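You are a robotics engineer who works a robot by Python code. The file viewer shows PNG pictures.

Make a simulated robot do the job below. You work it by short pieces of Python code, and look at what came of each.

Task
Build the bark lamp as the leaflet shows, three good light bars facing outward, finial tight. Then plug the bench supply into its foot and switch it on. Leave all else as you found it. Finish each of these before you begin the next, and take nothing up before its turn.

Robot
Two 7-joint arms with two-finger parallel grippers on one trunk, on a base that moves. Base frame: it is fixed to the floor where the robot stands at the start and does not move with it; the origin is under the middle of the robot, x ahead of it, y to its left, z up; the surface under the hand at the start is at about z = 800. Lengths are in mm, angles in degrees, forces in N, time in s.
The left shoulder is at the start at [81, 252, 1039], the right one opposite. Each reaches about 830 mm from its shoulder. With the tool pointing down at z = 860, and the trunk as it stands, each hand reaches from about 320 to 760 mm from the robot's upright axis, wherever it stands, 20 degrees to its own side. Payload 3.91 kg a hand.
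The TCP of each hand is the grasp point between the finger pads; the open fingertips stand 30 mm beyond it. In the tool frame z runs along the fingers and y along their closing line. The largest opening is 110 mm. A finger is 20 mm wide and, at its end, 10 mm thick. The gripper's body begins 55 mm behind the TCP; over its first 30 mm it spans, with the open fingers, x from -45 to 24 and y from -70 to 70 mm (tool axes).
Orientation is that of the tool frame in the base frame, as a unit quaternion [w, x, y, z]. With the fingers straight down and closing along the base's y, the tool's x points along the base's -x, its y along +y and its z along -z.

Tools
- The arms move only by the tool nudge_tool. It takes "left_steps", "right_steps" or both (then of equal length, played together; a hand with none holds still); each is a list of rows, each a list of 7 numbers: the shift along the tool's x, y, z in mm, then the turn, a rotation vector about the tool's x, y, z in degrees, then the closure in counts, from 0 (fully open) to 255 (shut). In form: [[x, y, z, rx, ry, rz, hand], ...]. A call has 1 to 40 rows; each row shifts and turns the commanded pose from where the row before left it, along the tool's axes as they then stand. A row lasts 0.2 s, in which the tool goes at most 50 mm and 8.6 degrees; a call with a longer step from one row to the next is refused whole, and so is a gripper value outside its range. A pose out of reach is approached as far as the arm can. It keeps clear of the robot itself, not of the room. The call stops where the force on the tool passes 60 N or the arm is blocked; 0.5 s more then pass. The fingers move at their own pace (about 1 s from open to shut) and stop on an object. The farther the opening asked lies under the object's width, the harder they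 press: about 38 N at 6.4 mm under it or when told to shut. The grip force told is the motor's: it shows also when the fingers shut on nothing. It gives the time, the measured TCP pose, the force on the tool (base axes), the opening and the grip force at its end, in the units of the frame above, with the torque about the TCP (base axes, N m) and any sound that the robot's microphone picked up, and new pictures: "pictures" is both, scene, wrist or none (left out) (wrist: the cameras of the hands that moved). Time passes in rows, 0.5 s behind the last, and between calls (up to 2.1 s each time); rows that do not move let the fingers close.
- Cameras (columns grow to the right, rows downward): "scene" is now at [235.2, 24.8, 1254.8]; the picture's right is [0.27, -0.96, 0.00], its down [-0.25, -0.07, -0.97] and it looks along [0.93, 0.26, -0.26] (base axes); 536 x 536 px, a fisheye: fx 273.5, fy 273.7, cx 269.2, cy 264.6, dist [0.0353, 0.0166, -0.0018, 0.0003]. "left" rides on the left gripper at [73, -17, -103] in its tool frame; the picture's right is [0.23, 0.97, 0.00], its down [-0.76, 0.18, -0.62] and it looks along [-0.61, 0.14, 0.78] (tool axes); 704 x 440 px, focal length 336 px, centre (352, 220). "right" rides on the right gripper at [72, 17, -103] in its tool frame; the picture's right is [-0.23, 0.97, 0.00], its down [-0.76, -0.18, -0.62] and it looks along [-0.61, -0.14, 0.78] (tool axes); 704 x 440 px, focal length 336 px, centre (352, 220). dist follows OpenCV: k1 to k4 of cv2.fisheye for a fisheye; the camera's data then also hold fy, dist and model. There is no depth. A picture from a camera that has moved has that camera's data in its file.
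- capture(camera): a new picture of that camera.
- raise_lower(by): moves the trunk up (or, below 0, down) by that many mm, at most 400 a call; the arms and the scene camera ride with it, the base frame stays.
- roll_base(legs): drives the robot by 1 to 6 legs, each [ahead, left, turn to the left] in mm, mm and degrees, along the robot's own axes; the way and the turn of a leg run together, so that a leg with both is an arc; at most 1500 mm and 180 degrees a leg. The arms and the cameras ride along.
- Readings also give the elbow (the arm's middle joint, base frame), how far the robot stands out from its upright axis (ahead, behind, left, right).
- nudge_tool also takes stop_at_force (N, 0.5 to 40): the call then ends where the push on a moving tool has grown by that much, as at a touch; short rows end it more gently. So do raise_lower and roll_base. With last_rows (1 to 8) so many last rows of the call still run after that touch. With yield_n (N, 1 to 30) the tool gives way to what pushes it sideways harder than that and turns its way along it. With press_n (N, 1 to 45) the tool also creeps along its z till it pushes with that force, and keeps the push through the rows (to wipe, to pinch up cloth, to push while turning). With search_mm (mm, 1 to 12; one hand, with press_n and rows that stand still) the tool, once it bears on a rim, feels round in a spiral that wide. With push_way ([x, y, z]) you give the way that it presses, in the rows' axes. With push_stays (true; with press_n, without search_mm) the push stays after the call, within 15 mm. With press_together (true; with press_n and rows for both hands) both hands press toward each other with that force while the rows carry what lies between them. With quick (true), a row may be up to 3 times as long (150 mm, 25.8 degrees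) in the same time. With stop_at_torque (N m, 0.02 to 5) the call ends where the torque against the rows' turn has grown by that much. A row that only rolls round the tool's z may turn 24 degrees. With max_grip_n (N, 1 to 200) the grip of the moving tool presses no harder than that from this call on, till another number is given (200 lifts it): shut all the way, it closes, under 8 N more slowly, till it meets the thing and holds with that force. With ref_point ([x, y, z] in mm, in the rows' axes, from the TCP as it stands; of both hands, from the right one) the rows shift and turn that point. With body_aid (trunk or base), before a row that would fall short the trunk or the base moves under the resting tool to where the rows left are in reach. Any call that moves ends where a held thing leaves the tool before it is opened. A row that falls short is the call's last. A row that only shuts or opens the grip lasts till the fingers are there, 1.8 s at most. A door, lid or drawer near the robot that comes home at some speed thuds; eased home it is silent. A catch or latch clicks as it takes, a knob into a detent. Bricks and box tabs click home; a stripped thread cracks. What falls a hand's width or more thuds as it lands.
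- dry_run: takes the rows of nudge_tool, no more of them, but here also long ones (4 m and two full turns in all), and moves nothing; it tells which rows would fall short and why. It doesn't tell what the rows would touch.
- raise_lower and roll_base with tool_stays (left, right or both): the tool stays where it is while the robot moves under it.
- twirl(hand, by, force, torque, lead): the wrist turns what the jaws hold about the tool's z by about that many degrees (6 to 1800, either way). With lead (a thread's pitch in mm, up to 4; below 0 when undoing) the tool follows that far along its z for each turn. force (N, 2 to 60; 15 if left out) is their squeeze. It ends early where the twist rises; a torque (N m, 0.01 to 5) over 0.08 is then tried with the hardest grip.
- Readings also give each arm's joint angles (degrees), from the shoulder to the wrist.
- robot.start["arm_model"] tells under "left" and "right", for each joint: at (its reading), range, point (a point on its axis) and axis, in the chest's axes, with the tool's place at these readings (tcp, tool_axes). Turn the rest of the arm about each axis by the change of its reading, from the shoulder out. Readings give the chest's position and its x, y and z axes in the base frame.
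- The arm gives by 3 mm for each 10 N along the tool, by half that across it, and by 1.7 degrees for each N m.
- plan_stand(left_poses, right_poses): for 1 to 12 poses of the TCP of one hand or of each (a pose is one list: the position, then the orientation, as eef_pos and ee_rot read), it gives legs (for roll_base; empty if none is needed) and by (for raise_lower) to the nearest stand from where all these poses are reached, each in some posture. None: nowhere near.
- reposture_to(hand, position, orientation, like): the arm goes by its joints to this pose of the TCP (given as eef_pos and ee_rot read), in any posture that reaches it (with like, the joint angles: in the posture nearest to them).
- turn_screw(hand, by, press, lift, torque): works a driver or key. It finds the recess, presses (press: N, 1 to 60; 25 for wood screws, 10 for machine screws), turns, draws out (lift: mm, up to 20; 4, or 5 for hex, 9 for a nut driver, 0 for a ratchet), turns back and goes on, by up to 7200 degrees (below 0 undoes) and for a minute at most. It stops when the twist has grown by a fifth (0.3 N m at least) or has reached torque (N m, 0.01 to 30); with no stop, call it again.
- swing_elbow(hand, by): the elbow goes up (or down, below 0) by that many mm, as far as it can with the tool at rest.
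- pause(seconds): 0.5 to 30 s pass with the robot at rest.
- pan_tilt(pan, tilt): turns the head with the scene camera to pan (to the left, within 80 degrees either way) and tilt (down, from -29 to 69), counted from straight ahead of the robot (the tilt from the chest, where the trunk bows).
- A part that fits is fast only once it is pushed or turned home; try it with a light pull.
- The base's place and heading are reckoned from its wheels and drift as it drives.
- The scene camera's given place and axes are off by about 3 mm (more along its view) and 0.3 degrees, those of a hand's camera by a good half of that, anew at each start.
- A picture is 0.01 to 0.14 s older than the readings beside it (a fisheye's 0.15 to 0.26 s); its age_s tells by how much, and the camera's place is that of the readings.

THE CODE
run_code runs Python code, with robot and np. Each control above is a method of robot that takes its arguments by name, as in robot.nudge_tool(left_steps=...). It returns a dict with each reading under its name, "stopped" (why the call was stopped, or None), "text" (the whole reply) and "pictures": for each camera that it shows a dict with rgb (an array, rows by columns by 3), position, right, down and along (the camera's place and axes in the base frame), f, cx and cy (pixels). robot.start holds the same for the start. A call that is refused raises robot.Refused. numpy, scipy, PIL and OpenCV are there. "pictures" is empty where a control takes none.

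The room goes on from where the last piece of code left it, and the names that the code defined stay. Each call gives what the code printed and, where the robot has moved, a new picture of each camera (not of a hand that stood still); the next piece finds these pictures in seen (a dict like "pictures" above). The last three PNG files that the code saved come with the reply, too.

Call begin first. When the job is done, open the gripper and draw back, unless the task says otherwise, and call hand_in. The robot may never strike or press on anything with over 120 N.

Request:
begin()

```text
The code runs in /workdir/runs/start0.
t: 0.0
left_eef_pos: [405.7, 439.8, 1079.7]
left_ee_rot: [0.0, 0.0, 1.0, 0.0]
left_wrist_force: [-0.2, -0.1, 0.4]
left_torque: [-0.01, 0.04, 0.0]
left_width: 110.2
left_gripper_force: 0.1
left_joint angles: [26.2, 115.5, 29.3, 104.3, 120.3, -102.0, 25.9]
left_elbow: [127.8, 546.9, 1191.1]
right_eef_pos: [498.0, -23.9, 1083.2]
right_ee_rot: [0.0, 0.0, 1.0, 0.0]
right_wrist_force: [-0.1, -0.5, -0.5]
right_torque: [0.0, 0.01, 0.01]
right_width: 110.0
right_gripper_force: 0.0
right_joint angles: [142.4, 11.2, -74.4, 79.7, -74.2, 111.5, -105.9]
right_elbow: [391.9, -286.7, 1149.3]
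trunk travel left (down, up): [-300.0, 214.0]
robot x, y, heading: [-1.1, 1.6, 0.2]
stands out: [543.0, 316.0, 623.0, 360.0]
chest position: [64.5, -0.7, 1050.2]
chest axes: [[0.8328, 0.0, -0.5536], [0.0, 1.0, 0.0], [0.5536, 0.0, 0.8328]]
head pan, tilt: [15.4, 15.0]
at 0 s; pictures: scene, right, left
```

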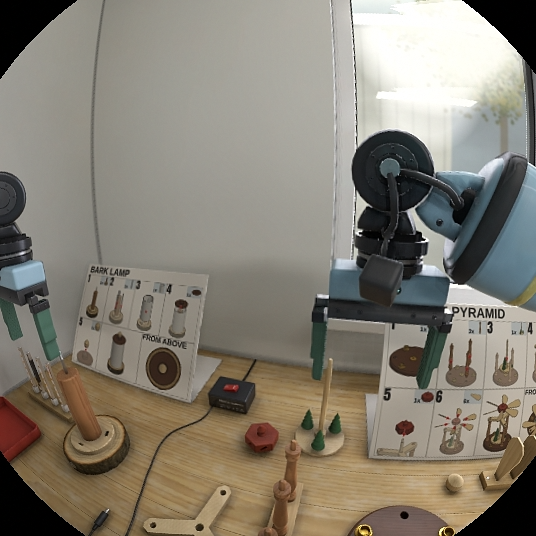

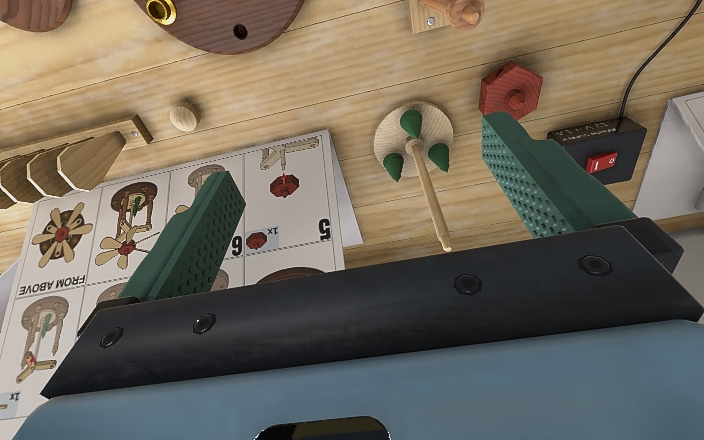

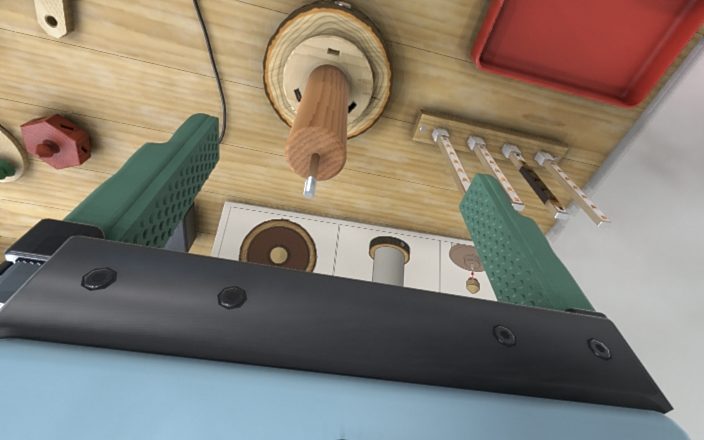

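```python
import json, pprint
print(robot.start.keys())
for k,v in robot.start.items():
    if k not in('pictures','text'): print(k, v)
for k,p in robot.start['pictures'].items():
    print(k,{a:b for a,b in p.items() if a!='rgb'})
print([m for m in dir(robot) if not m.startswith('_')])
r=robot.pan_tilt(pan=35,tilt=35)
print(r['text'])
```

```text
dict_keys(['stopped', 'text', 't', 'left_eef_pos', 'left_ee_rot', 'left_wrist_force', 'left_torque', 'left_width', 'left_gripper_force', 'left_joint angles', 'left_elbow', 'right_eef_pos', 'right_ee_rot', 'right_wrist_force', 'right_torque', 'right_width', 'right_gripper_force', 'right_joint angles', 'right_elbow', 'trunk travel left (down, up)', 'robot x, y, heading', 'stands out', 'chest position', 'chest axes', 'head pan, tilt', 'pictures', 'arm_model'])
stopped None
t 0.0
left_eef_pos [405.7, 439.8, 1079.7]
left_ee_rot [0.0, 0.0, 1.0, 0.0]
left_wrist_force [-0.2, -0.1, 0.4]
left_torque [-0.01, 0.04, 0.0]
left_width 110.2
left_gripper_force 0.1
left_joint angles [26.2, 115.5, 29.3, 104.3, 120.3, -102.0, 25.9]
left_elbow [127.8, 546.9, 1191.1]
right_eef_pos [498.0, -23.9, 1083.2]
right_ee_rot [0.0, 0.0, 1.0, 0.0]
right_wrist_force [-0.1, -0.5, -0.5]
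right_torque [0.0, 0.01, 0.01]
right_width 110.0
right_gripper_force 0.0
right_joint angles [142.4, 11.2, -74.4, 79.7, -74.2, 111.5, -105.9]
right_elbow [391.9, -286.7, 1149.3]
trunk travel left (down, up) [-300.0, 214.0]
robot x, y, heading [-1.1, 1.6, 0.2]
stands out [543.0, 316.0, 623.0, 360.0]
chest position [64.5, -0.7, 1050.2]
chest axes [[0.8328, 0.0, -0.5536], [0.0, 1.0, 0.0], [0.5536, 0.0, 0.8328]]
head pan, tilt [15.4, 15.0]
arm_model {'left': {'at': [26.17, 115.52, 29.26, 104.29, 120.3, -102.03, 25.91], 'range': [[-66.0, 170.0], [-23.0, 147.0], [-147.0, 147.0], [2.0, 144.0], [-164.0, 164.0], [-115.0, 115.0], [-172.0, 172.0]], 'point': [[20.0, 182.0, 0.0], [20.0, 252.0, 0.0], [1.0, 342.1, 38.6], [-25.6, 546.0, 152.1], [33.9, 528.7, 234.1], [162.8, 439.6, 372.2], [193.3, 439.6, 326.4]], 'axis': [[0.0, -1.0, 0.0], [0.8975, 0.0, 0.4411], [0.1901, -0.9024, -0.3867], [0.7859, 0.3759, -0.491], [-0.6172, 0.4268, -0.661], [-0.3629, -0.8998, -0.2422], [-0.5542, -0.0005, 0.8324]], 'slides': [False, False, False, False, False, False, False], 'tcp': [268.1, 439.7, 214.0], 'tool_axes': [[-0.8324, -0.0008, -0.5542], [-0.001, 1.0, 0.0], [0.5542, 0.0005, -0.8324]]}, 'right': {'at': [142.38, 11.16, -74.38, 79.69, -74.19, 111.47, -105.86], 'range': [[-66.0, 170.0], [-23.0, 147.0], [-147.0, 147.0], [2.0, 144.0], [-164.0, 164.0], [-115.0, 115.0], [-172.0, 172.0]], 'point': [[20.0, -182.0, 0.0], [20.0, -252.0, 0.0], [79.8, -271.3, 77.6], [216.3, -288.1, 268.0], [235.5, -210.9, 333.1], [237.4, -23.9, 426.2], [267.9, -23.9, 380.5]], 'axis': [[0.0, -1.0, 0.0], [0.792, 0.0, -0.6105], [0.5989, -0.1935, 0.7771], [-0.7946, -0.2642, 0.5466], [0.0093, 0.895, 0.446], [-0.8005, 0.2739, -0.533], [0.5543, 0.0002, -0.8323]], 'slides': [False, False, False, False, False, False, False], 'tcp': [342.7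, -23.9, 268.1], 'tool_axes': [[-0.8323, 0.0006, -0.5543], [0.0004, 1.0, 0.0005], [0.5543, 0.0002, -0.8323]]}}
scene {'position': array([ 235.2,   24.8, 1254.8]), 'right': array([ 0.2655, -0.9641,  0.    ]), 'down': array([-0.2488, -0.0685, -0.9661]), 'along': array([ 0.9315,  0.2565, -0.258 ]), 'f': 273.5, 'cx': 269.2, 'cy': 264.6, 'fy': 273.7, 'dist': array([ 0.0353,  0.0166, -0.0018,  0.0003]), 'model': 'fisheye', 'age_s': 0.224}
right {'position': array([ 424.1,   -7.3, 1188.2]), 'right': array([2.289e-01, 9.734e-01, 3.000e-04]), 'down': array([ 0.7607, -0.1791,  0.6239]), 'along': array([ 0.6074, -0.1426, -0.7815]), 'f': 336.1, 'cx': 352.0, 'cy': 220.0, 'age_s': 0.039}
left {'position': array([ 333.3,  421.7, 1183.2]), 'right': array([-2.279e-01,  9.737e-01,  9.000e-04]), 'down': array([0.7613, 0.1777, 0.6237]), 'along': array([ 0.6071,  0.1428, -0.7817]), 'f': 336.1, 'cx': 352.0, 'cy': 220.0, 'age_s': 0.029}
['Refused', 'start']
t: 1.2
left_eef_pos: [405.7, 439.7, 1079.7]
left_ee_rot: [0.0, 0.0, 1.0, 0.0]
left_wrist_force: [-0.7, 0.5, 1.0]
left_torque: [0.0, -0.02, 0.03]
left_width: 110.2
left_gripper_force: 0.2
left_joint angles: [26.2, 115.5, 29.3, 104.3, 120.3, -102.0, 25.9]
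left_elbow: [127.8, 546.9, 1191.1]
right_eef_pos: [498.1, -23.9, 1083.2]
right_ee_rot: [0.0, 0.0, 1.0, 0.0]
right_wrist_force: [0.0, -0.4, -0.2]
right_torque: [0.01, -0.01, 0.0]
right_width: 110.0
right_gripper_force: 0.1
right_joint angles: [142.4, 11.2, -74.4, 79.7, -74.2, 111.5, -105.9]
right_elbow: [391.9, -286.7, 1149.3]
trunk travel left (down, up): [-300.0, 214.0]
robot x, y, heading: [-1.1, 1.6, 0.2]
stands out: [543.0, 316.0, 623.0, 360.0]
chest position: [64.5, -0.7, 1050.2]
chest axes: [[0.8328, 0.0, -0.5536], [0.0, 1.0, 0.0], [0.5536, 0.0, 0.8328]]
head pan, tilt: [34.9, 35.0]
at 1 s; pictures: scene
```

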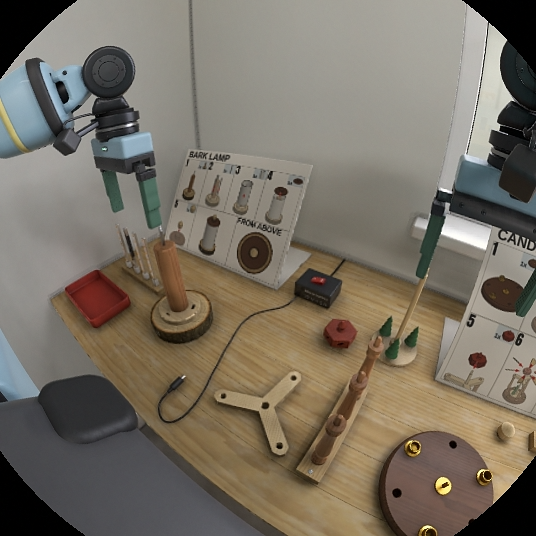

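```python
from PIL import Image
import cv2
def save(p,name,scale=1,crop=None):
    im=Image.fromarray(p['rgb'])
    if crop: im=im.crop(crop)
    if scale!=1: im=im.resize((int(im.width*scale),int(im.height*scale)),Image.LANCZOS)
    im.save(name)
S={}
for i,(pan,tilt) in enumerate([(0,45),(-45,40),(70,35)]):
    r=robot.pan_tilt(pan=pan,tilt=tilt)
    S[i]=r['pictures']['scene']
    save(S[i],f's{i}.png',2)
```

```text
at 6 s; pictures: scene, s0.png, s1.png, s2.png
```

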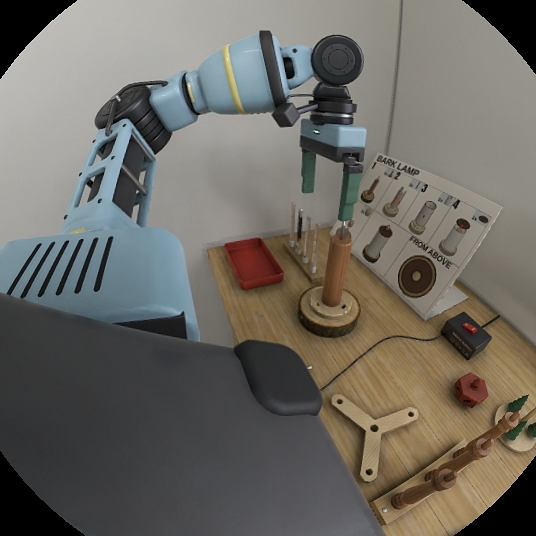

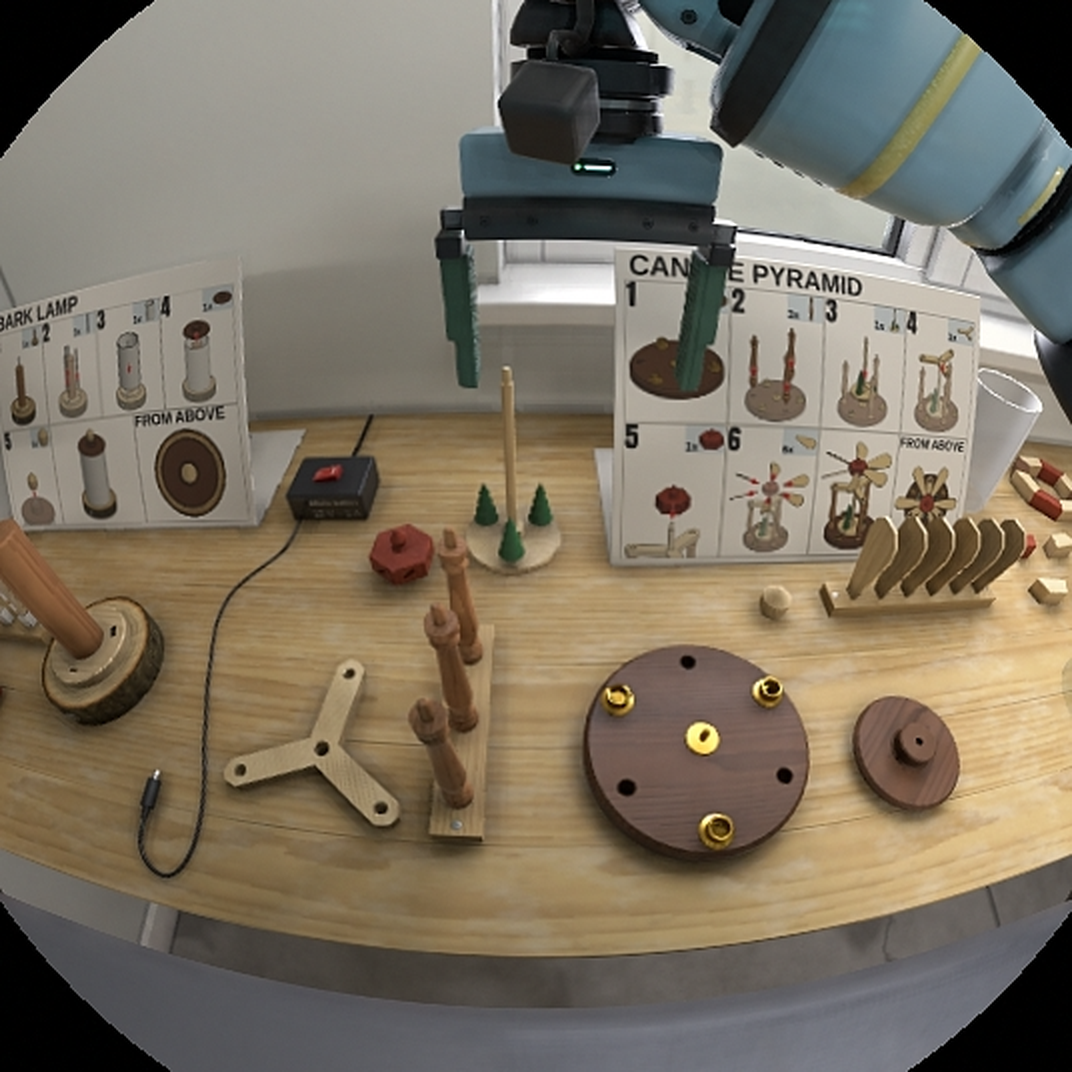

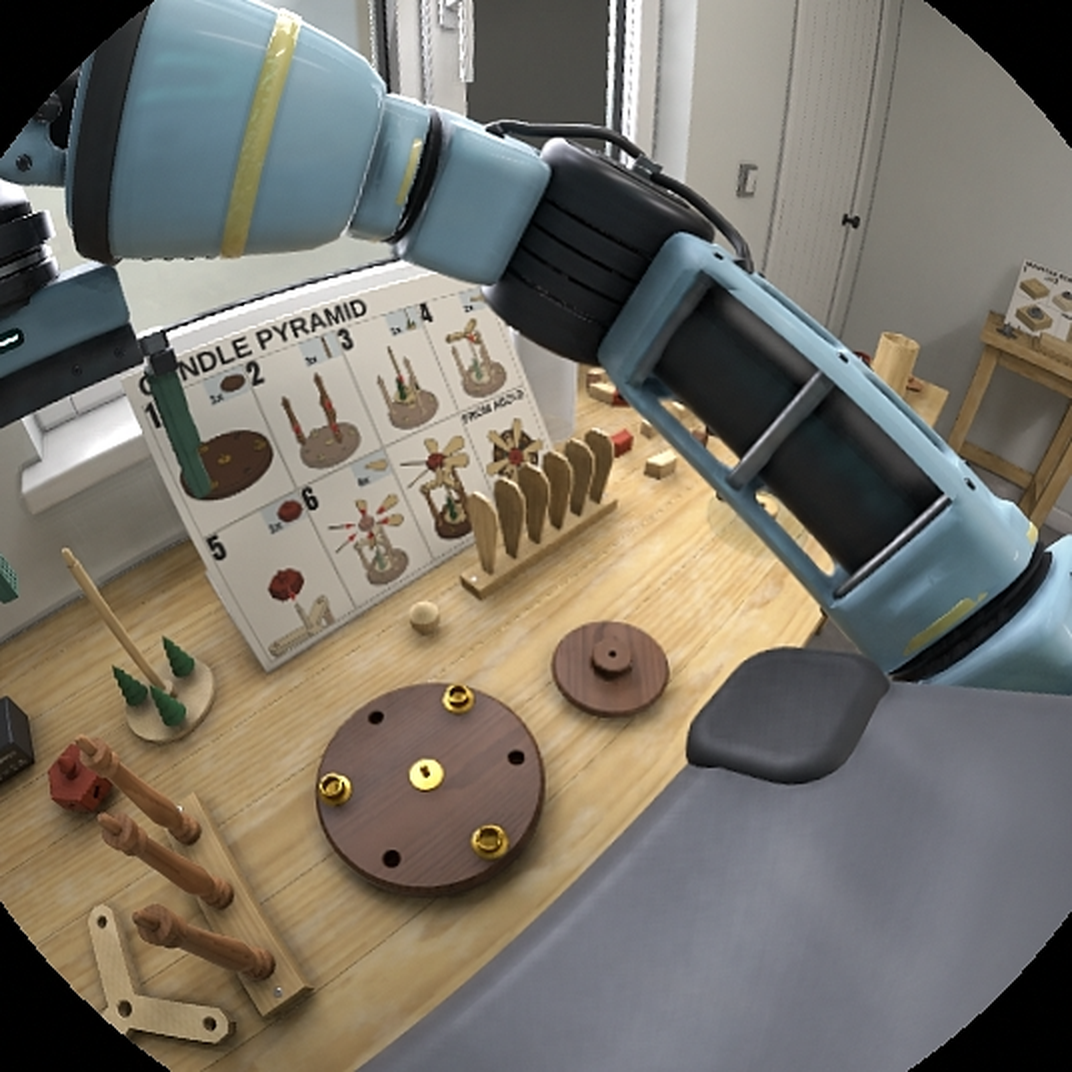

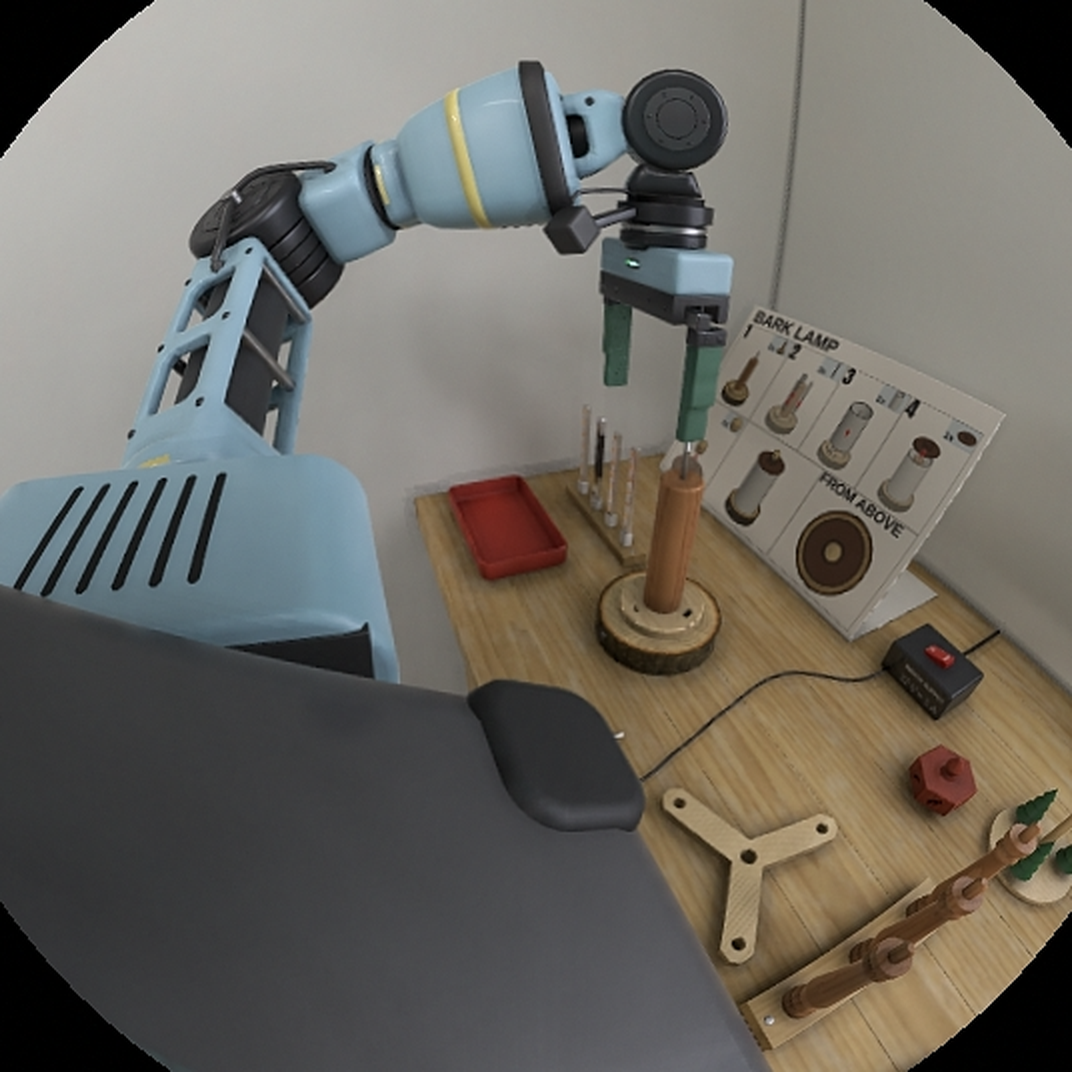

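```python
from scipy.spatial.transform import Rotation as Rot
np.set_printoptions(precision=1,suppress=True,linewidth=160)
ST={'r':r}
def q2R(q): return Rot.from_quat([q[1],q[2],q[3],q[0]]).as_matrix()
def R2q(R):
    q=Rot.from_matrix(R).as_quat(); return [float(q[3]),float(q[0]),float(q[1]),float(q[2])]
def ray(p,u,v):
    if p.get('model')=='fisheye':
        K=np.array([[p['f'],0,p['cx']],[0,p['fy'],p['cy']],[0,0,1]])
        xd=(u-p['cx'])/p['f']; yd=(v-p['cy'])/p['fy']; td=np.hypot(xd,yd); k=p['dist']; th=td
        for _ in range(20):
            th=td/(1+k[0]*th**2+k[1]*th**4+k[2]*th**6+k[3]*th**8)
        s=np.sin(th)/max(td,1e-9); d=np.array([xd*s,yd*s,np.cos(th)])
    else:
        d=np.array([(u-p['cx'])/p['f'],(v-p['cy'])/p['f'],1.])
    d=d[0]*np.array(p['right'])+d[1]*np.array(p['down'])+d[2]*np.array(p['along'])
    return np.array(p['position'],float),d/np.linalg.norm(d)
def proj(p,X):
    X=np.asarray(X,float)-np.array(p['position'])
    x=X@np.array(p['right']);y=X@np.array(p['down']);z=X@np.array(p['along'])
    if p.get('model')=='fisheye':
        rr=np.hypot(x,y); th=np.arctan2(rr,z);k=p['dist']
        td=th*(1+k[0]*th**2+k[1]*th**4+k[2]*th**6+k[3]*th**8)
        return np.stack([p['cx']+p['f']*td*x/rr,p['cy']+p['fy']*td*y/rr],-1)
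    return np.stack([p['cx']+p['f']*x/z,p['cy']+p['f']*y/z],-1)
def onz(p,u,v,z):
    o,d=ray(p,u,v); return o+d*(z-o[2])/d[2]
def tri(obs):
    A=np.zeros((3,3));b=np.zeros(3)
    for p,u,v in obs:
        o,d=ray(p,u,v);M=np.eye(3)-np.outer(d,d);A+=M;b+=M@o
    X=np.linalg.solve(A,b)
    return X,[np.round(proj(p,X)-[u,v],1) for p,u,v in obs]
P0=robot.start['pictures']
print('rod top',tri([(P0['left'],309,194),(S[2],689/2,443/2)]))
print('pyr top',tri([(P0['right'],447,248),(S[0],507/2,369/2)]))
print('finial',tri([(P0['right'],184,116),(S[0],775/2,600/2)]))
print('switch',tri([(P0['right'],601,163),(S[0],328/2,471/2)]))
print('hole',tri([(P0['right'],240,31),(S[0],687/2,661/2)]))
for n,(u,v) in dict(lid=(906,752),plug=(150,792),diff=(965,505),edge=(536,955),leafL=(0,530),leafR=(258,525),back=(400,415)).items():
    print(n,onz(S[0],u/2,v/2,800))
for n,(u,v) in dict(tray=(505,530),corner=(415,497),leafR=(852,640),leafL=(690,500),rack0=(635,562),rack1=(572,490),foot=(658,640)).items():
    print(n,onz(S[2],u/2,v/2,800))
```

```text
rod top (array([ 437.8,  423.6, 1026.4]), [array([ 3.2, -6.3]), array([ 2. , -1.1])])
pyr top (array([614.9,  24.5, 999.3]), [array([1.8, 0. ]), array([0.8, 0.2])])
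finial (array([ 520.8, -221.8,  821.7]), [array([ 0.9, -0.4]), array([ 0.5, -0.2])])
switch (array([672.2, 227.9, 850.4]), [array([2.9, 0.4]), array([1.1, 0.6])])
hole (array([ 457.2, -123.5,  824.6]), [array([ 1.4, -0.4]), array([ 0.8, -0.2])])
lid [ 364.3 -316.4  800. ]
plug [324.1 324.9 800. ]
diff [ 683.1 -580.2  800. ]
edge [237.9   1.8 800. ]
leafL [632.1 795.6 800. ]
leafR [641.6 324.8 800. ]
back [859.7 193.9 800. ]
tray [337.5 662.9 800. ]
corner [235.5 791.  800. ]
leafR [642.  320.5 800. ]
leafL [619.3 643.6 800. ]
rack0 [469.7 541.  800. ]
rack1 [462.8 728.6 800. ]
foot [430.3 412.7 800. ]
at 6 s; pictures: none, as the robot has not moved
```

```python
GR={'left':0,'right':0}
def upd(r):
    ST['r']=r; return r
def pose(h):
    r=ST['r']; return np.array(r[h+'_eef_pos'],float),q2R(r[h+'_ee_rot'])
def rows_to(p0,R0,p1,R1,g,step=35,astep=7,n=None):
    p1=np.asarray(p1,float)
    rv=Rot.from_matrix(R0.T@R1).as_rotvec()
    if n is None: n=int(max(1,np.ceil(np.linalg.norm(p1-p0)/step),np.ceil(np.degrees(np.linalg.norm(rv))/astep)))
    rows=[];R=R0.copy();dR=Rot.from_rotvec(rv/n).as_matrix()
    for i in range(n):
        d=R.T@((p1-p0)/n)
        rows.append([*map(float,d),*map(float,np.degrees(rv/n)),int(g)])
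        R=R@dR
    return rows
def brief(r,h=None):
    for hh in ([h] if h else ['left','right']):
        R=q2R(r[hh+'_ee_rot'])
        print(hh,'t',r['t'],'pos',r[hh+'_eef_pos'],'x',np.round(R[:,0],3).tolist(),'z',np.round(R[:,2],3).tolist(),'F',r[hh+'_wrist_force'],'T',r[hh+'_torque'],'w',r[hh+'_width'],'gf',r[hh+'_gripper_force'],'J',r[hh+'_joint angles'],'elb',r[hh+'_elbow'])
    if r['stopped']: print('STOPPED',r['stopped'])
    extra=[l for l in r['text'].split('\n') if not any(l.startswith(k) for k in ('t:','left_','right_','trunk travel','robot x','stands out','chest ','head pan','stopped'))]
    if extra: print('  |',' / '.join(extra))
def mv(h,p=None,R=None,g=None,step=35,astep=7,n=None,quiet=False,hold=0,**kw):
    p0,R0=pose(h)
    if p is None: p=p0
    if R is None: R=R0
    if g is not None: GR[h]=g
    rows=rows_to(p0,R0,p,R,GR[h],step,astep,n)+[[0,0,0,0,0,0,int(GR[h])]]*hold
    while rows:
        r=upd(robot.nudge_tool(**{h+'_steps':rows[:40]},**kw)); rows=rows[40:]
        if r['stopped']: break
    if not quiet or r['stopped']: brief(r,h)
    return r
def dry(h,*poses):
    p0,R0=pose(h);rows=[]
    for p,R in poses:
        rows+=rows_to(p0,R0,p,R,GR[h],step=100,astep=20); p0,R0=np.asarray(p,float),R
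    r=robot.dry_run(**{h+'_steps':rows}); print(r['text']); return r
RD=q2R([0,0,1,0])
def Rz(a): return Rot.from_euler('z',a,degrees=True).as_matrix()
def Ry(a): return Rot.from_euler('y',a,degrees=True).as_matrix()
def Rx(a): return Rot.from_euler('x',a,degrees=True).as_matrix()
def ori(yaw=0,pitch=0,roll=0):
    # pitch: fingers tilt forward (toward heading yaw); roll about the tool z
    return Rz(yaw)@Ry(-pitch)@RD@Rz(roll)
def cap(c):
    r=robot.capture(camera=c); return r['pictures'][c]
dry('left',([406,440,1150],RD),([540,490,1150],ori(0,35)))
```

```text
every row is in reach
at 6 s; pictures: scene
```

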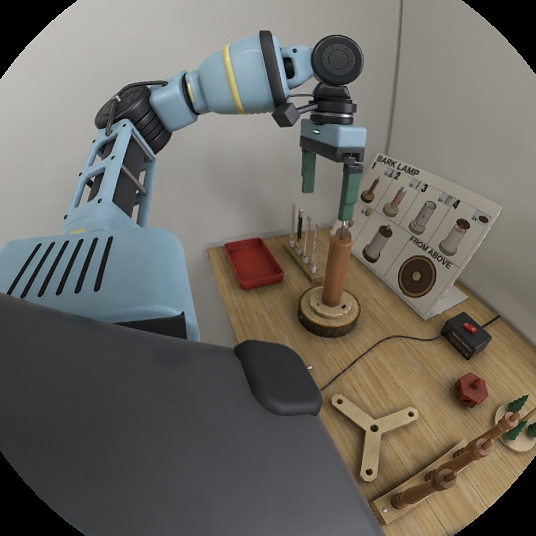

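```python
mv('left',[406,440,1150],RD)
L0=cap('left')
mv('left',[540,490,1150],ori(0,35))
L1=cap('left')
def saver(p,name,scale=2,crop=None):
    im=Image.fromarray(p['rgb'])
    if crop: im=im.crop(crop)
    im=im.resize((int(im.width*scale),int(im.height*scale)),Image.LANCZOS).rotate(180); im.save(name)
save(L0,'a.png',2);saver(L1,'b.png',2)
```

```text
left t 7.6 pos [406.5, 438.8, 1150.9] x [-1.0, 0.0, 0.0] z [0.0, 0.0, -1.0] F [-0.7, -0.6, -0.6] T [0.01, 0.0, -0.01] w 110.2 gf 0.1 J [28.0, 124.7, 29.7, 93.5, 127.6, -106.5, 20.3] elb [128.7, 517.6, 1236.3]
  | left joints allow a turn about the tool's z of: [190.0, -170.0]
left t 9.0 pos [540.3, 490.4, 1149.1] x [-0.817, 0.004, -0.576] z [0.576, 0.001, -0.817] F [-0.5, -1.5, -0.7] T [-0.02, 0.0, -0.03] w 110.2 gf 0.1 J [20.9, 118.5, 32.9, 88.5, 110.0, -72.8, 14.2] elb [144.4, 538.8, 1202.1]
  | left joints allow a turn about the tool's z of: [190.0, -180.0]
at 9 s; pictures: scene, left, a.png, b.png
```

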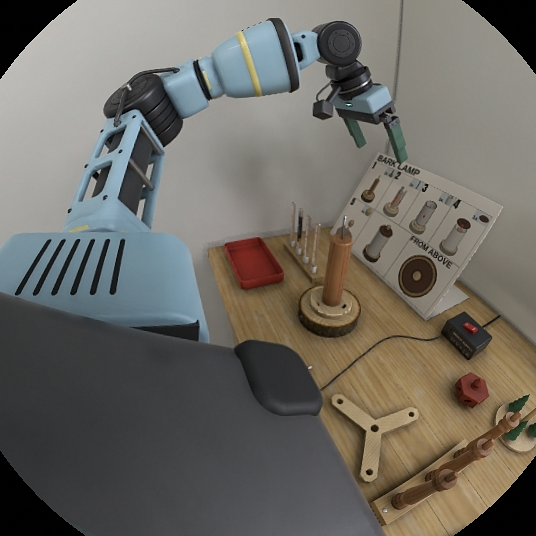

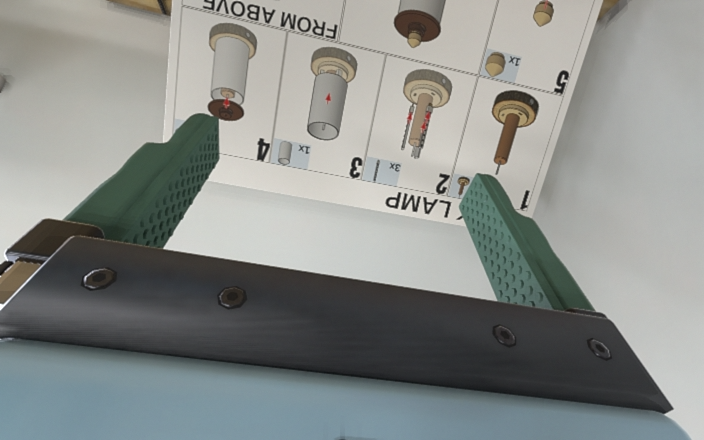

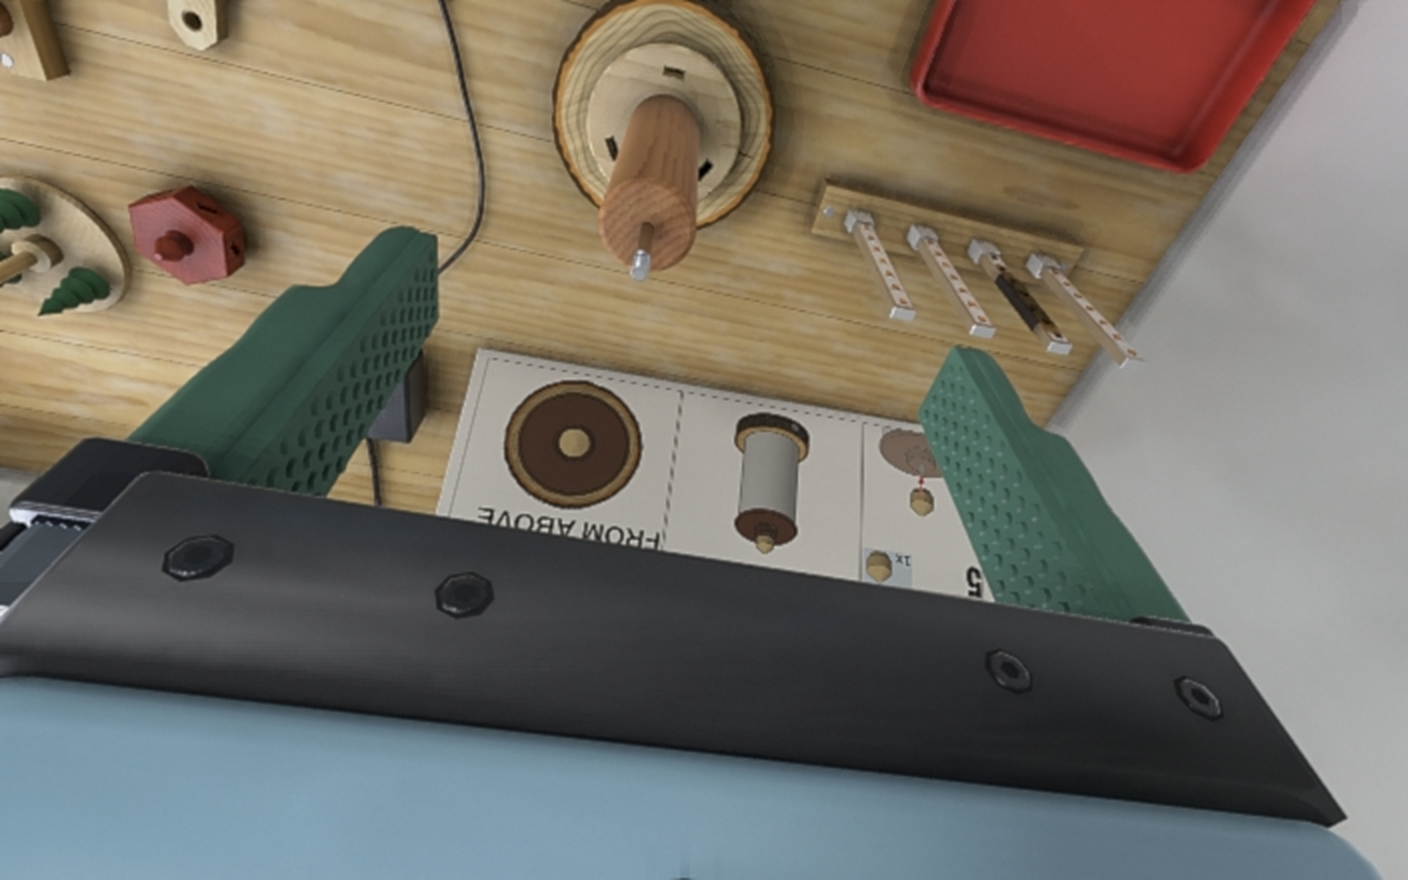

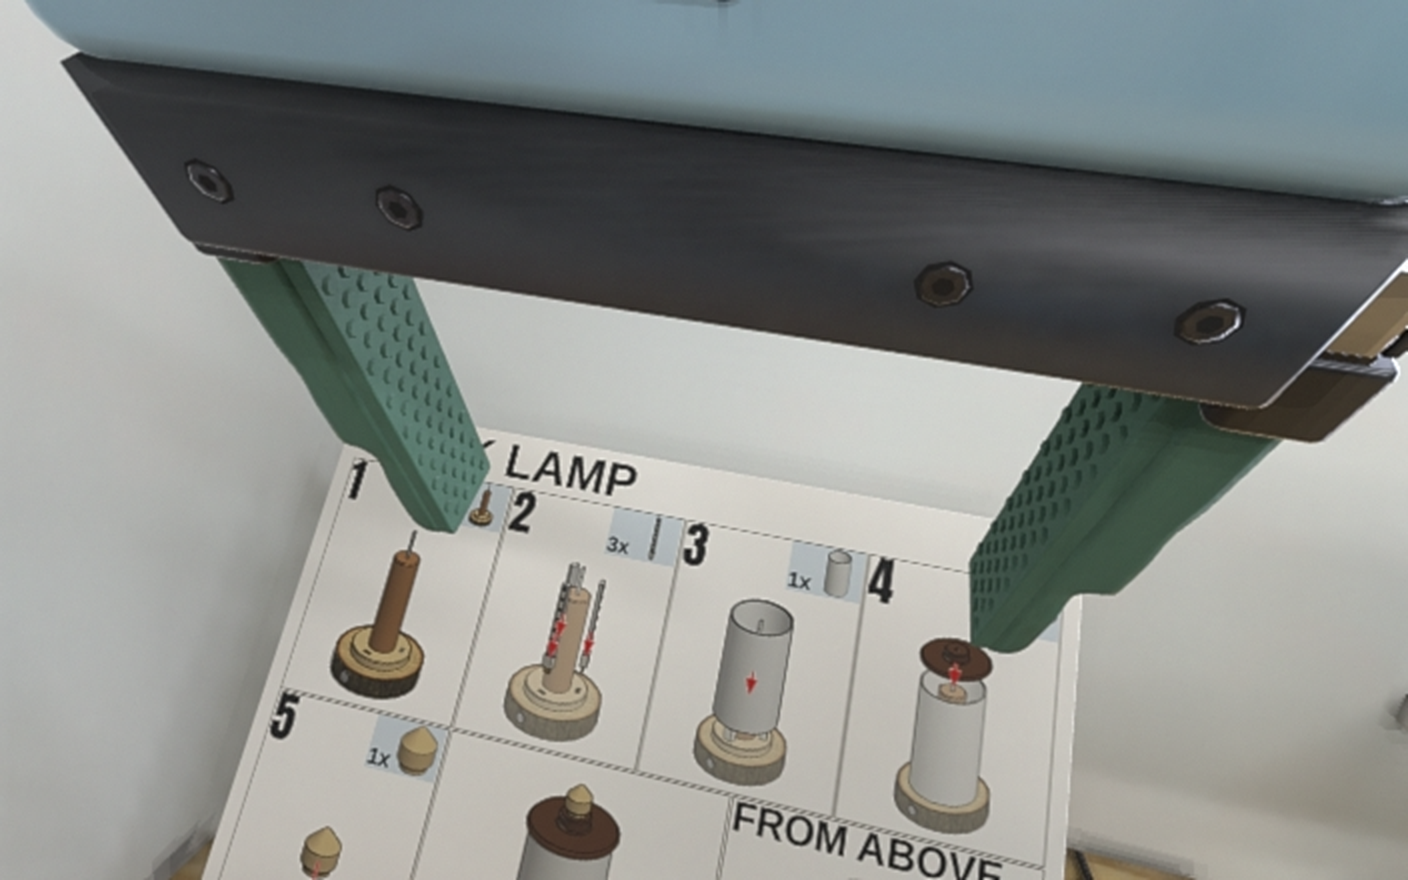

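```python
def unrot(u,v,s=2): return (704-u/s-0.5,440-v/s-0.5)
print('leaf TL',tri([(L1,*unrot(352,412)),(S[2],757/2,307/2)]))
print('leaf 3',tri([(L1,*unrot(752,682)),(S[2],848/2,433/2)]))
print('rod',tri([(L0,640/2,272/2),(P0['left'],309,192),(S[2],689/2,443/2)]))
for a,b in [((901,312),(635,450)),((981,330),(618,435)),((1058,347),(603,419)),((1130,360),(587,405))]:
    print('bar top',tri([(L0,a[0]/2,a[1]/2),(S[2],b[0]/2,b[1]/2)]))
for a,b in [((858,222),(627,539)),((921,237),(611,519)),((983,251),(597,503)),((1043,266),(583,486))]:
    print('bar foot',tri([(L0,a[0]/2,a[1]/2),(S[2],b[0]/2,b[1]/2)]))
saver(P0['left'],'a.png',5,(400,90,640,250))
saver(L1,'b.png',4,(260,30,560,220))
save(S[2],'c.png',8,(270,190,380,340))
```

```text
leaf TL (array([ 766.7,  735. , 1065.6]), [array([-0.5,  0.7]), array([-0.2,  0.2])])
leaf 3 (array([717.8, 475.3, 977.6]), [array([ 0.5, -1.1]), array([ 0.4, -0.3])])
rod (array([ 438.5,  423.3, 1026.3]), [array([ 1.4, -2.8]), array([ 2.4, -3.5]), array([ 2.4, -1. ])])
bar top (array([464.5, 555.3, 950.4]), [array([ 2.3, -2.6]), array([ 1.4, -0.2])])
bar top (array([466. , 600.5, 948.2]), [array([ 2.2, -2.2]), array([ 1.2, -0.1])])
bar top (array([465.3, 642. , 951.4]), [array([ 1.8, -1.6]), array([ 0.9, -0. ])])
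bar top (array([461.1, 679.5, 956.1]), [array([ 2.6, -2. ]), array([1.1, 0. ])])
bar foot (array([465.8, 555.6, 826.8]), [array([ 1.3, -1.6]), array([ 1. , -0.1])])
bar foot (array([464.6, 598.3, 829.8]), [array([ 1.6, -1.7]), array([ 1. , -0.1])])
bar foot (array([465.4, 643.4, 827. ]), [array([ 1.4, -1.4]), array([ 0.9, -0. ])])
bar foot (array([464.2, 686.2, 830.2]), [array([ 2. , -1.8]), array([1.1, 0. ])])
at 9 s; pictures: a.png, b.png, c.png
```

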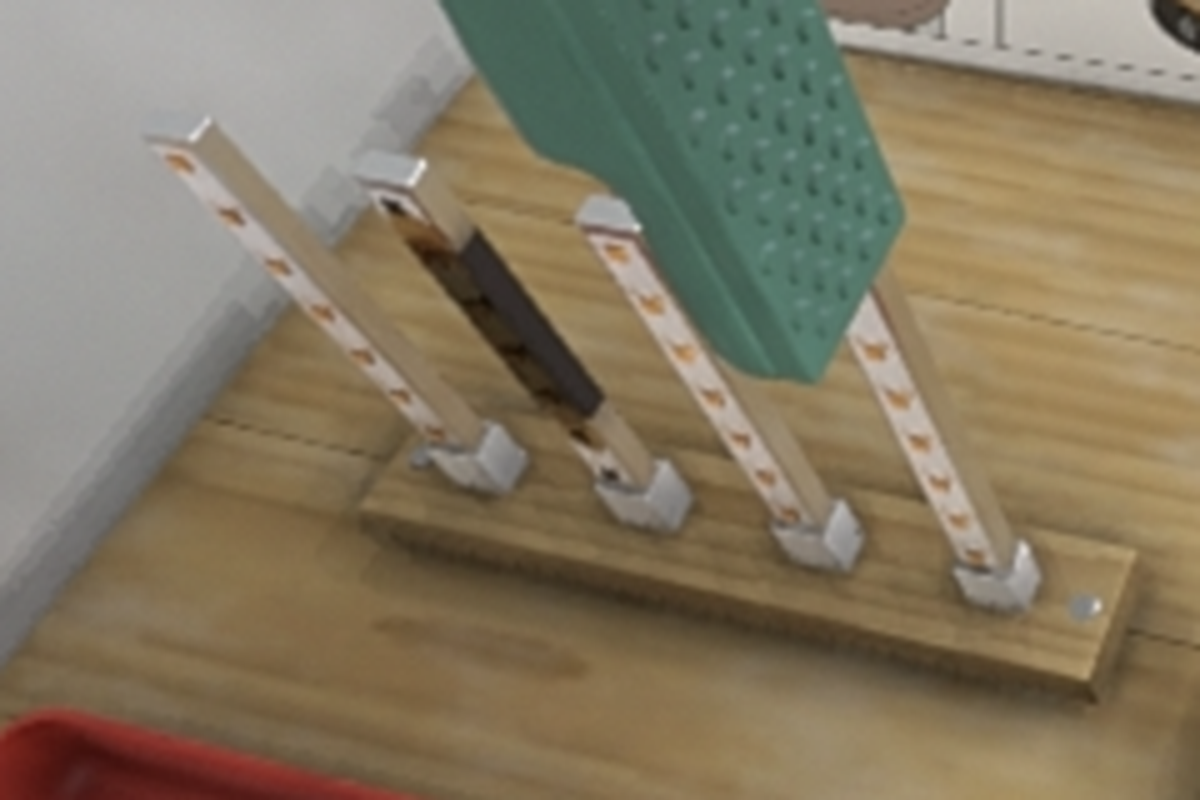

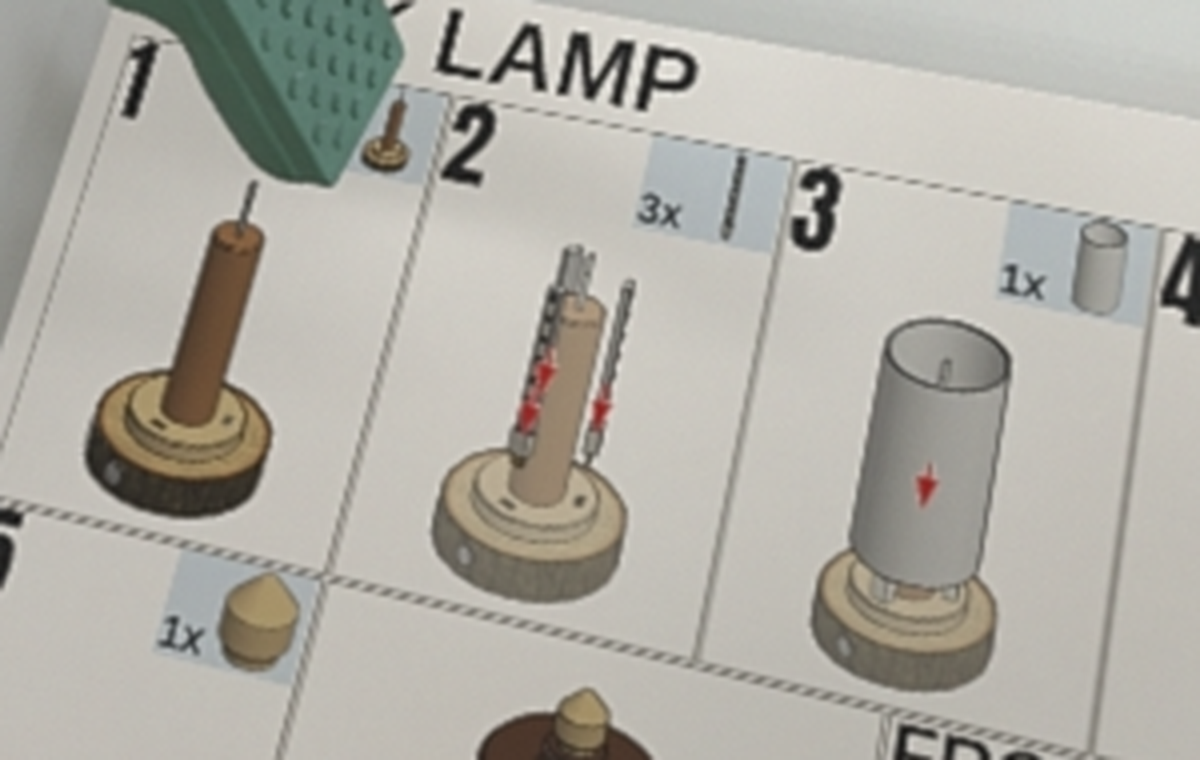

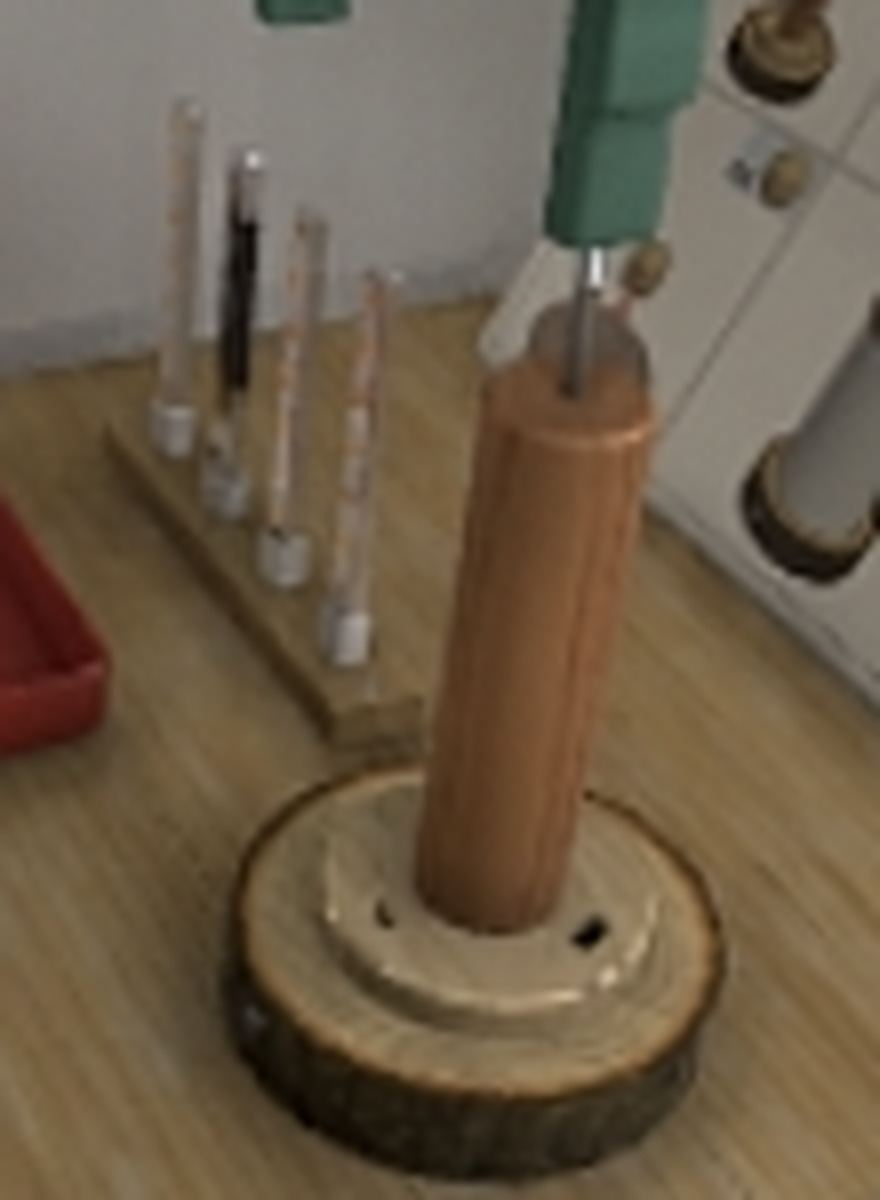

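```python
mv('left',[420,422,1120],RD)
mv('left',[410,422,1075],RD)
F0=cap('left')
dry('left',([440,620,1075],RD),([440,620,1000],RD),([465,686,1000],RD),([465,686,950],RD))
dry('left',([450,447,1100],ori(-120)),([450,447,985],ori(-120)))
dry('left',([450,397,1100],ori(120)),([450,397,985],ori(120)))
save(F0,'a.png',5,(230,0,430,200))
```

```text
left t 10.7 pos [419.5, 422.0, 1121.6] x [-1.0, -0.002, 0.004] z [-0.004, 0.002, -1.0] F [-0.4, -0.3, 0.8] T [-0.03, 0.02, -0.02] w 110.2 gf 0.1 J [25.0, 124.7, 29.7, 97.3, 127.3, -101.6, 23.3] elb [138.3, 515.6, 1232.5]
  | left joints allow a turn about the tool's z of: [200.0, -160.0]
left t 11.5 pos [410.9, 421.2, 1074.3] x [-1.0, -0.004, -0.006] z [0.006, -0.002, -1.0] F [0.3, -0.1, 0.4] T [0.0, -0.04, 0.02] w 110.2 gf 0.1 J [26.8, 119.1, 26.5, 106.0, 123.0, -97.5, 27.2] elb [127.1, 536.5, 1205.8]
  | left joints allow a turn about the tool's z of: [200.0, -160.0]
every row is in reach
every row is in reach
every row is in reach
at 12 s; pictures: scene, left, a.png
```

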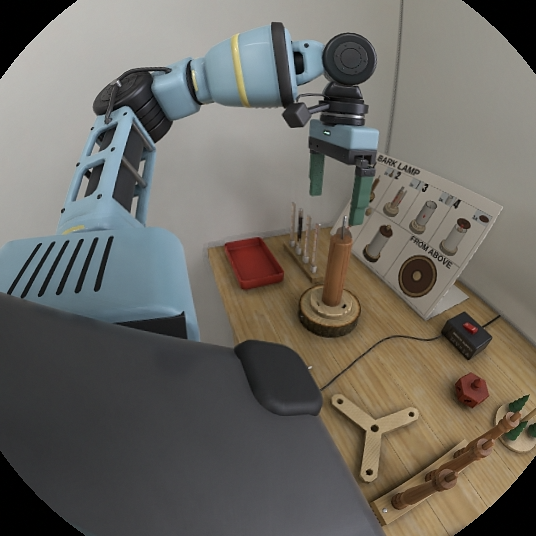

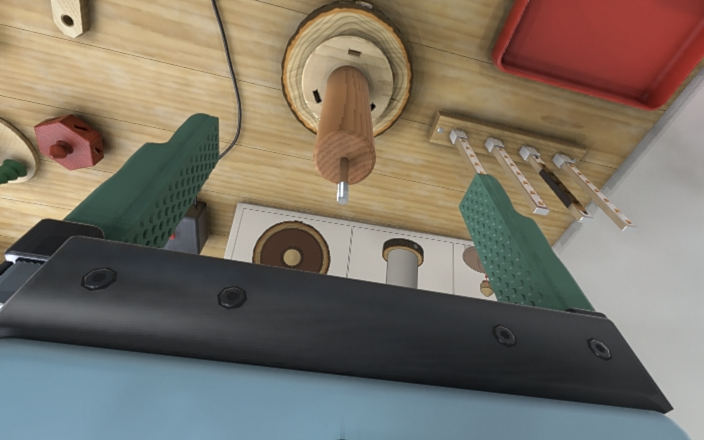

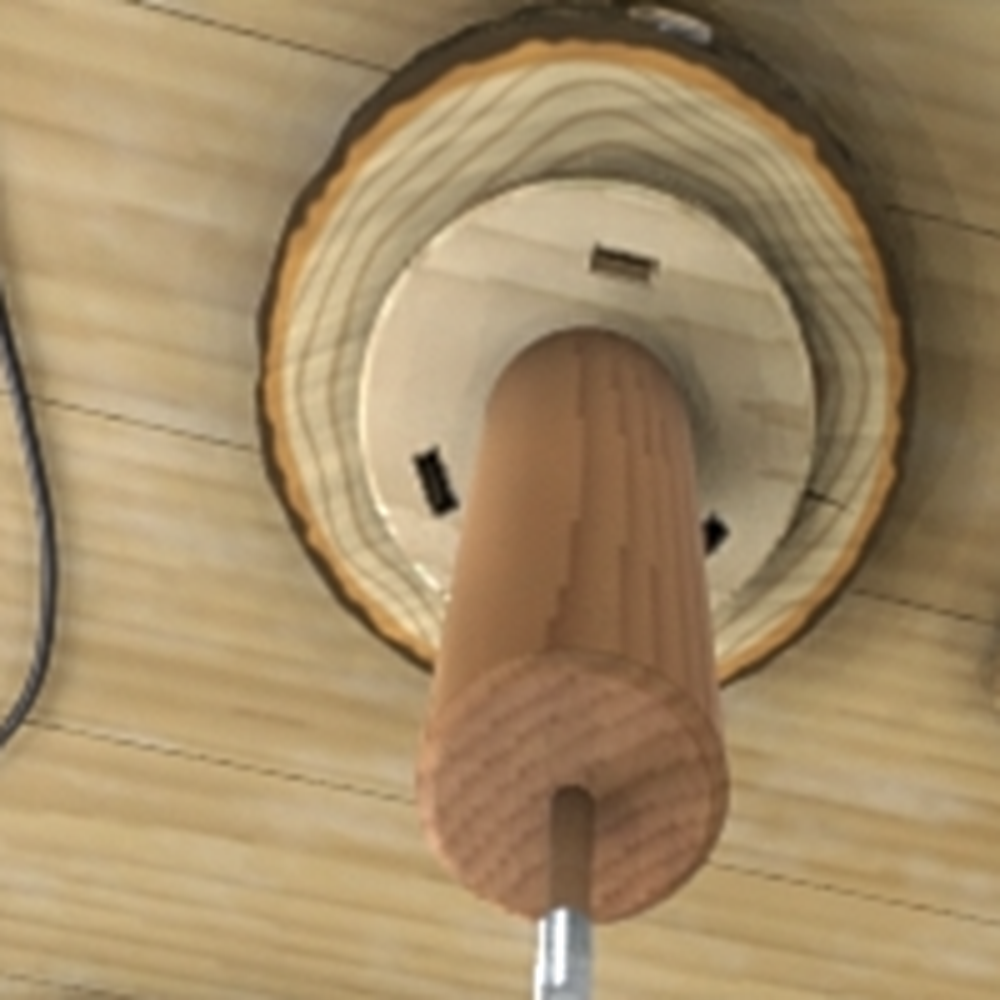

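```python
C=np.array([437,422.])
FV={}
for yaw in (60,120):
    R=ori(yaw); p=np.r_[C-20*np.array([np.cos(np.radians(yaw)),np.sin(np.radians(yaw))]),1075]
    mv('left',p,R,hold=1); FV[yaw]=cap('left')
mv('left',[417,422,1075],ori(0),hold=1);FV[0]=cap('left')
for yaw in (-60,-120):
    R=ori(yaw); p=np.r_[C-20*np.array([np.cos(np.radians(yaw)),np.sin(np.radians(yaw))]),1075]
    mv('left',p,R,hold=1); FV[yaw]=cap('left')
def rect(p,cx,cy,z,half=60,res=0.2):
    n=int(2*half/res); a=(np.arange(n)+.5)*res-half
    X=cx-a[:,None]+0*a[None,:]; Y=cy-a[None,:]+0*a[:,None]
    uv=proj(p,np.stack([X,Y,np.full_like(X,z)],-1)).astype(np.float32)
    return cv2.remap(p['rgb'],uv[...,0],uv[...,1],cv2.INTER_CUBIC)
def grid(ims,cols):
    h,w=ims[0].shape[:2]; rows=int(np.ceil(len(ims)/cols)); G=np.zeros((rows*h,cols*w,3),np.uint8)
    for i,im in enumerate(ims): G[(i//cols)*h:(i//cols+1)*h,(i%cols)*w:(i%cols+1)*w]=im
    return G
Image.fromarray(grid([rect(FV[y],437,422,848,50,0.2) for y in (120,60,0,-60,-120)]+[rect(F0,437,422,848,50,.2)],3)).save('a.png')
```

```text
left t 13.8 pos [425.6, 404.4, 1074.9] x [-0.502, -0.865, 0.008] z [-0.006, -0.006, -1.0] F [-0.2, 0.1, 0.7] T [0.02, -0.02, -0.02] w 110.2 gf 0.0 J [27.1, 129.9, 18.2, 103.9, 130.9, -88.7, 82.2] elb [130.4, 502.6, 1252.3]
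  | left joints allow a turn about the tool's z of: [270.0, -100.0]
left t 16.1 pos [448.0, 405.8, 1075.2] x [0.5, -0.866, 0.002] z [0.004, -0.0, -1.0] F [-0.3, 0.4, 0.6] T [-0.02, 0.03, -0.02] w 110.2 gf 0.0 J [23.6, 133.4, 17.6, 100.2, 132.5, -85.8, 139.4] elb [147.2, 487.9, 1264.7]
  | left joints allow a turn about the tool's z of: [320.0, -40.0]
left t 20.1 pos [415.6, 421.3, 1074.3] x [-1.0, 0.002, 0.0] z [0.0, 0.004, -1.0] F [-0.1, 1.0, 0.2] T [0.0, 0.03, 0.0] w 110.2 gf 0.0 J [20.4, 116.5, 34.4, 104.9, 120.3, -100.8, 28.6] elb [142.8, 539.5, 1194.7]
  | left joints allow a turn about the tool's z of: [200.0, -160.0]
left t 22.3 pos [427.9, 440.2, 1076.1] x [-0.498, 0.867, 0.002] z [-0.008, -0.002, -1.0] F [-0.2, 0.2, -0.3] T [0.03, -0.03, 0.0] w 110.2 gf 0.1 J [14.0, 114.2, 41.8, 100.2, 117.1, -104.7, -33.6] elb [153.7, 548.3, 1174.6]
  | left joints allow a turn about the tool's z of: [140.0, -230.0]
left t 24.5 pos [447.8, 440.6, 1074.4] x [0.5, 0.866, 0.003] z [0.001, 0.003, -1.0] F [0.1, 0.4, -0.3] T [0.01, -0.03, 0.0] w 110.2 gf 0.1 J [7.6, 115.4, 47.4, 97.0, 115.5, -104.5, -94.1] elb [171.4, 544.3, 1174.2]
  | left joints allow a turn about the tool's z of: [80.0, -290.0]
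at 24 s; pictures: scene, left, a.png
```

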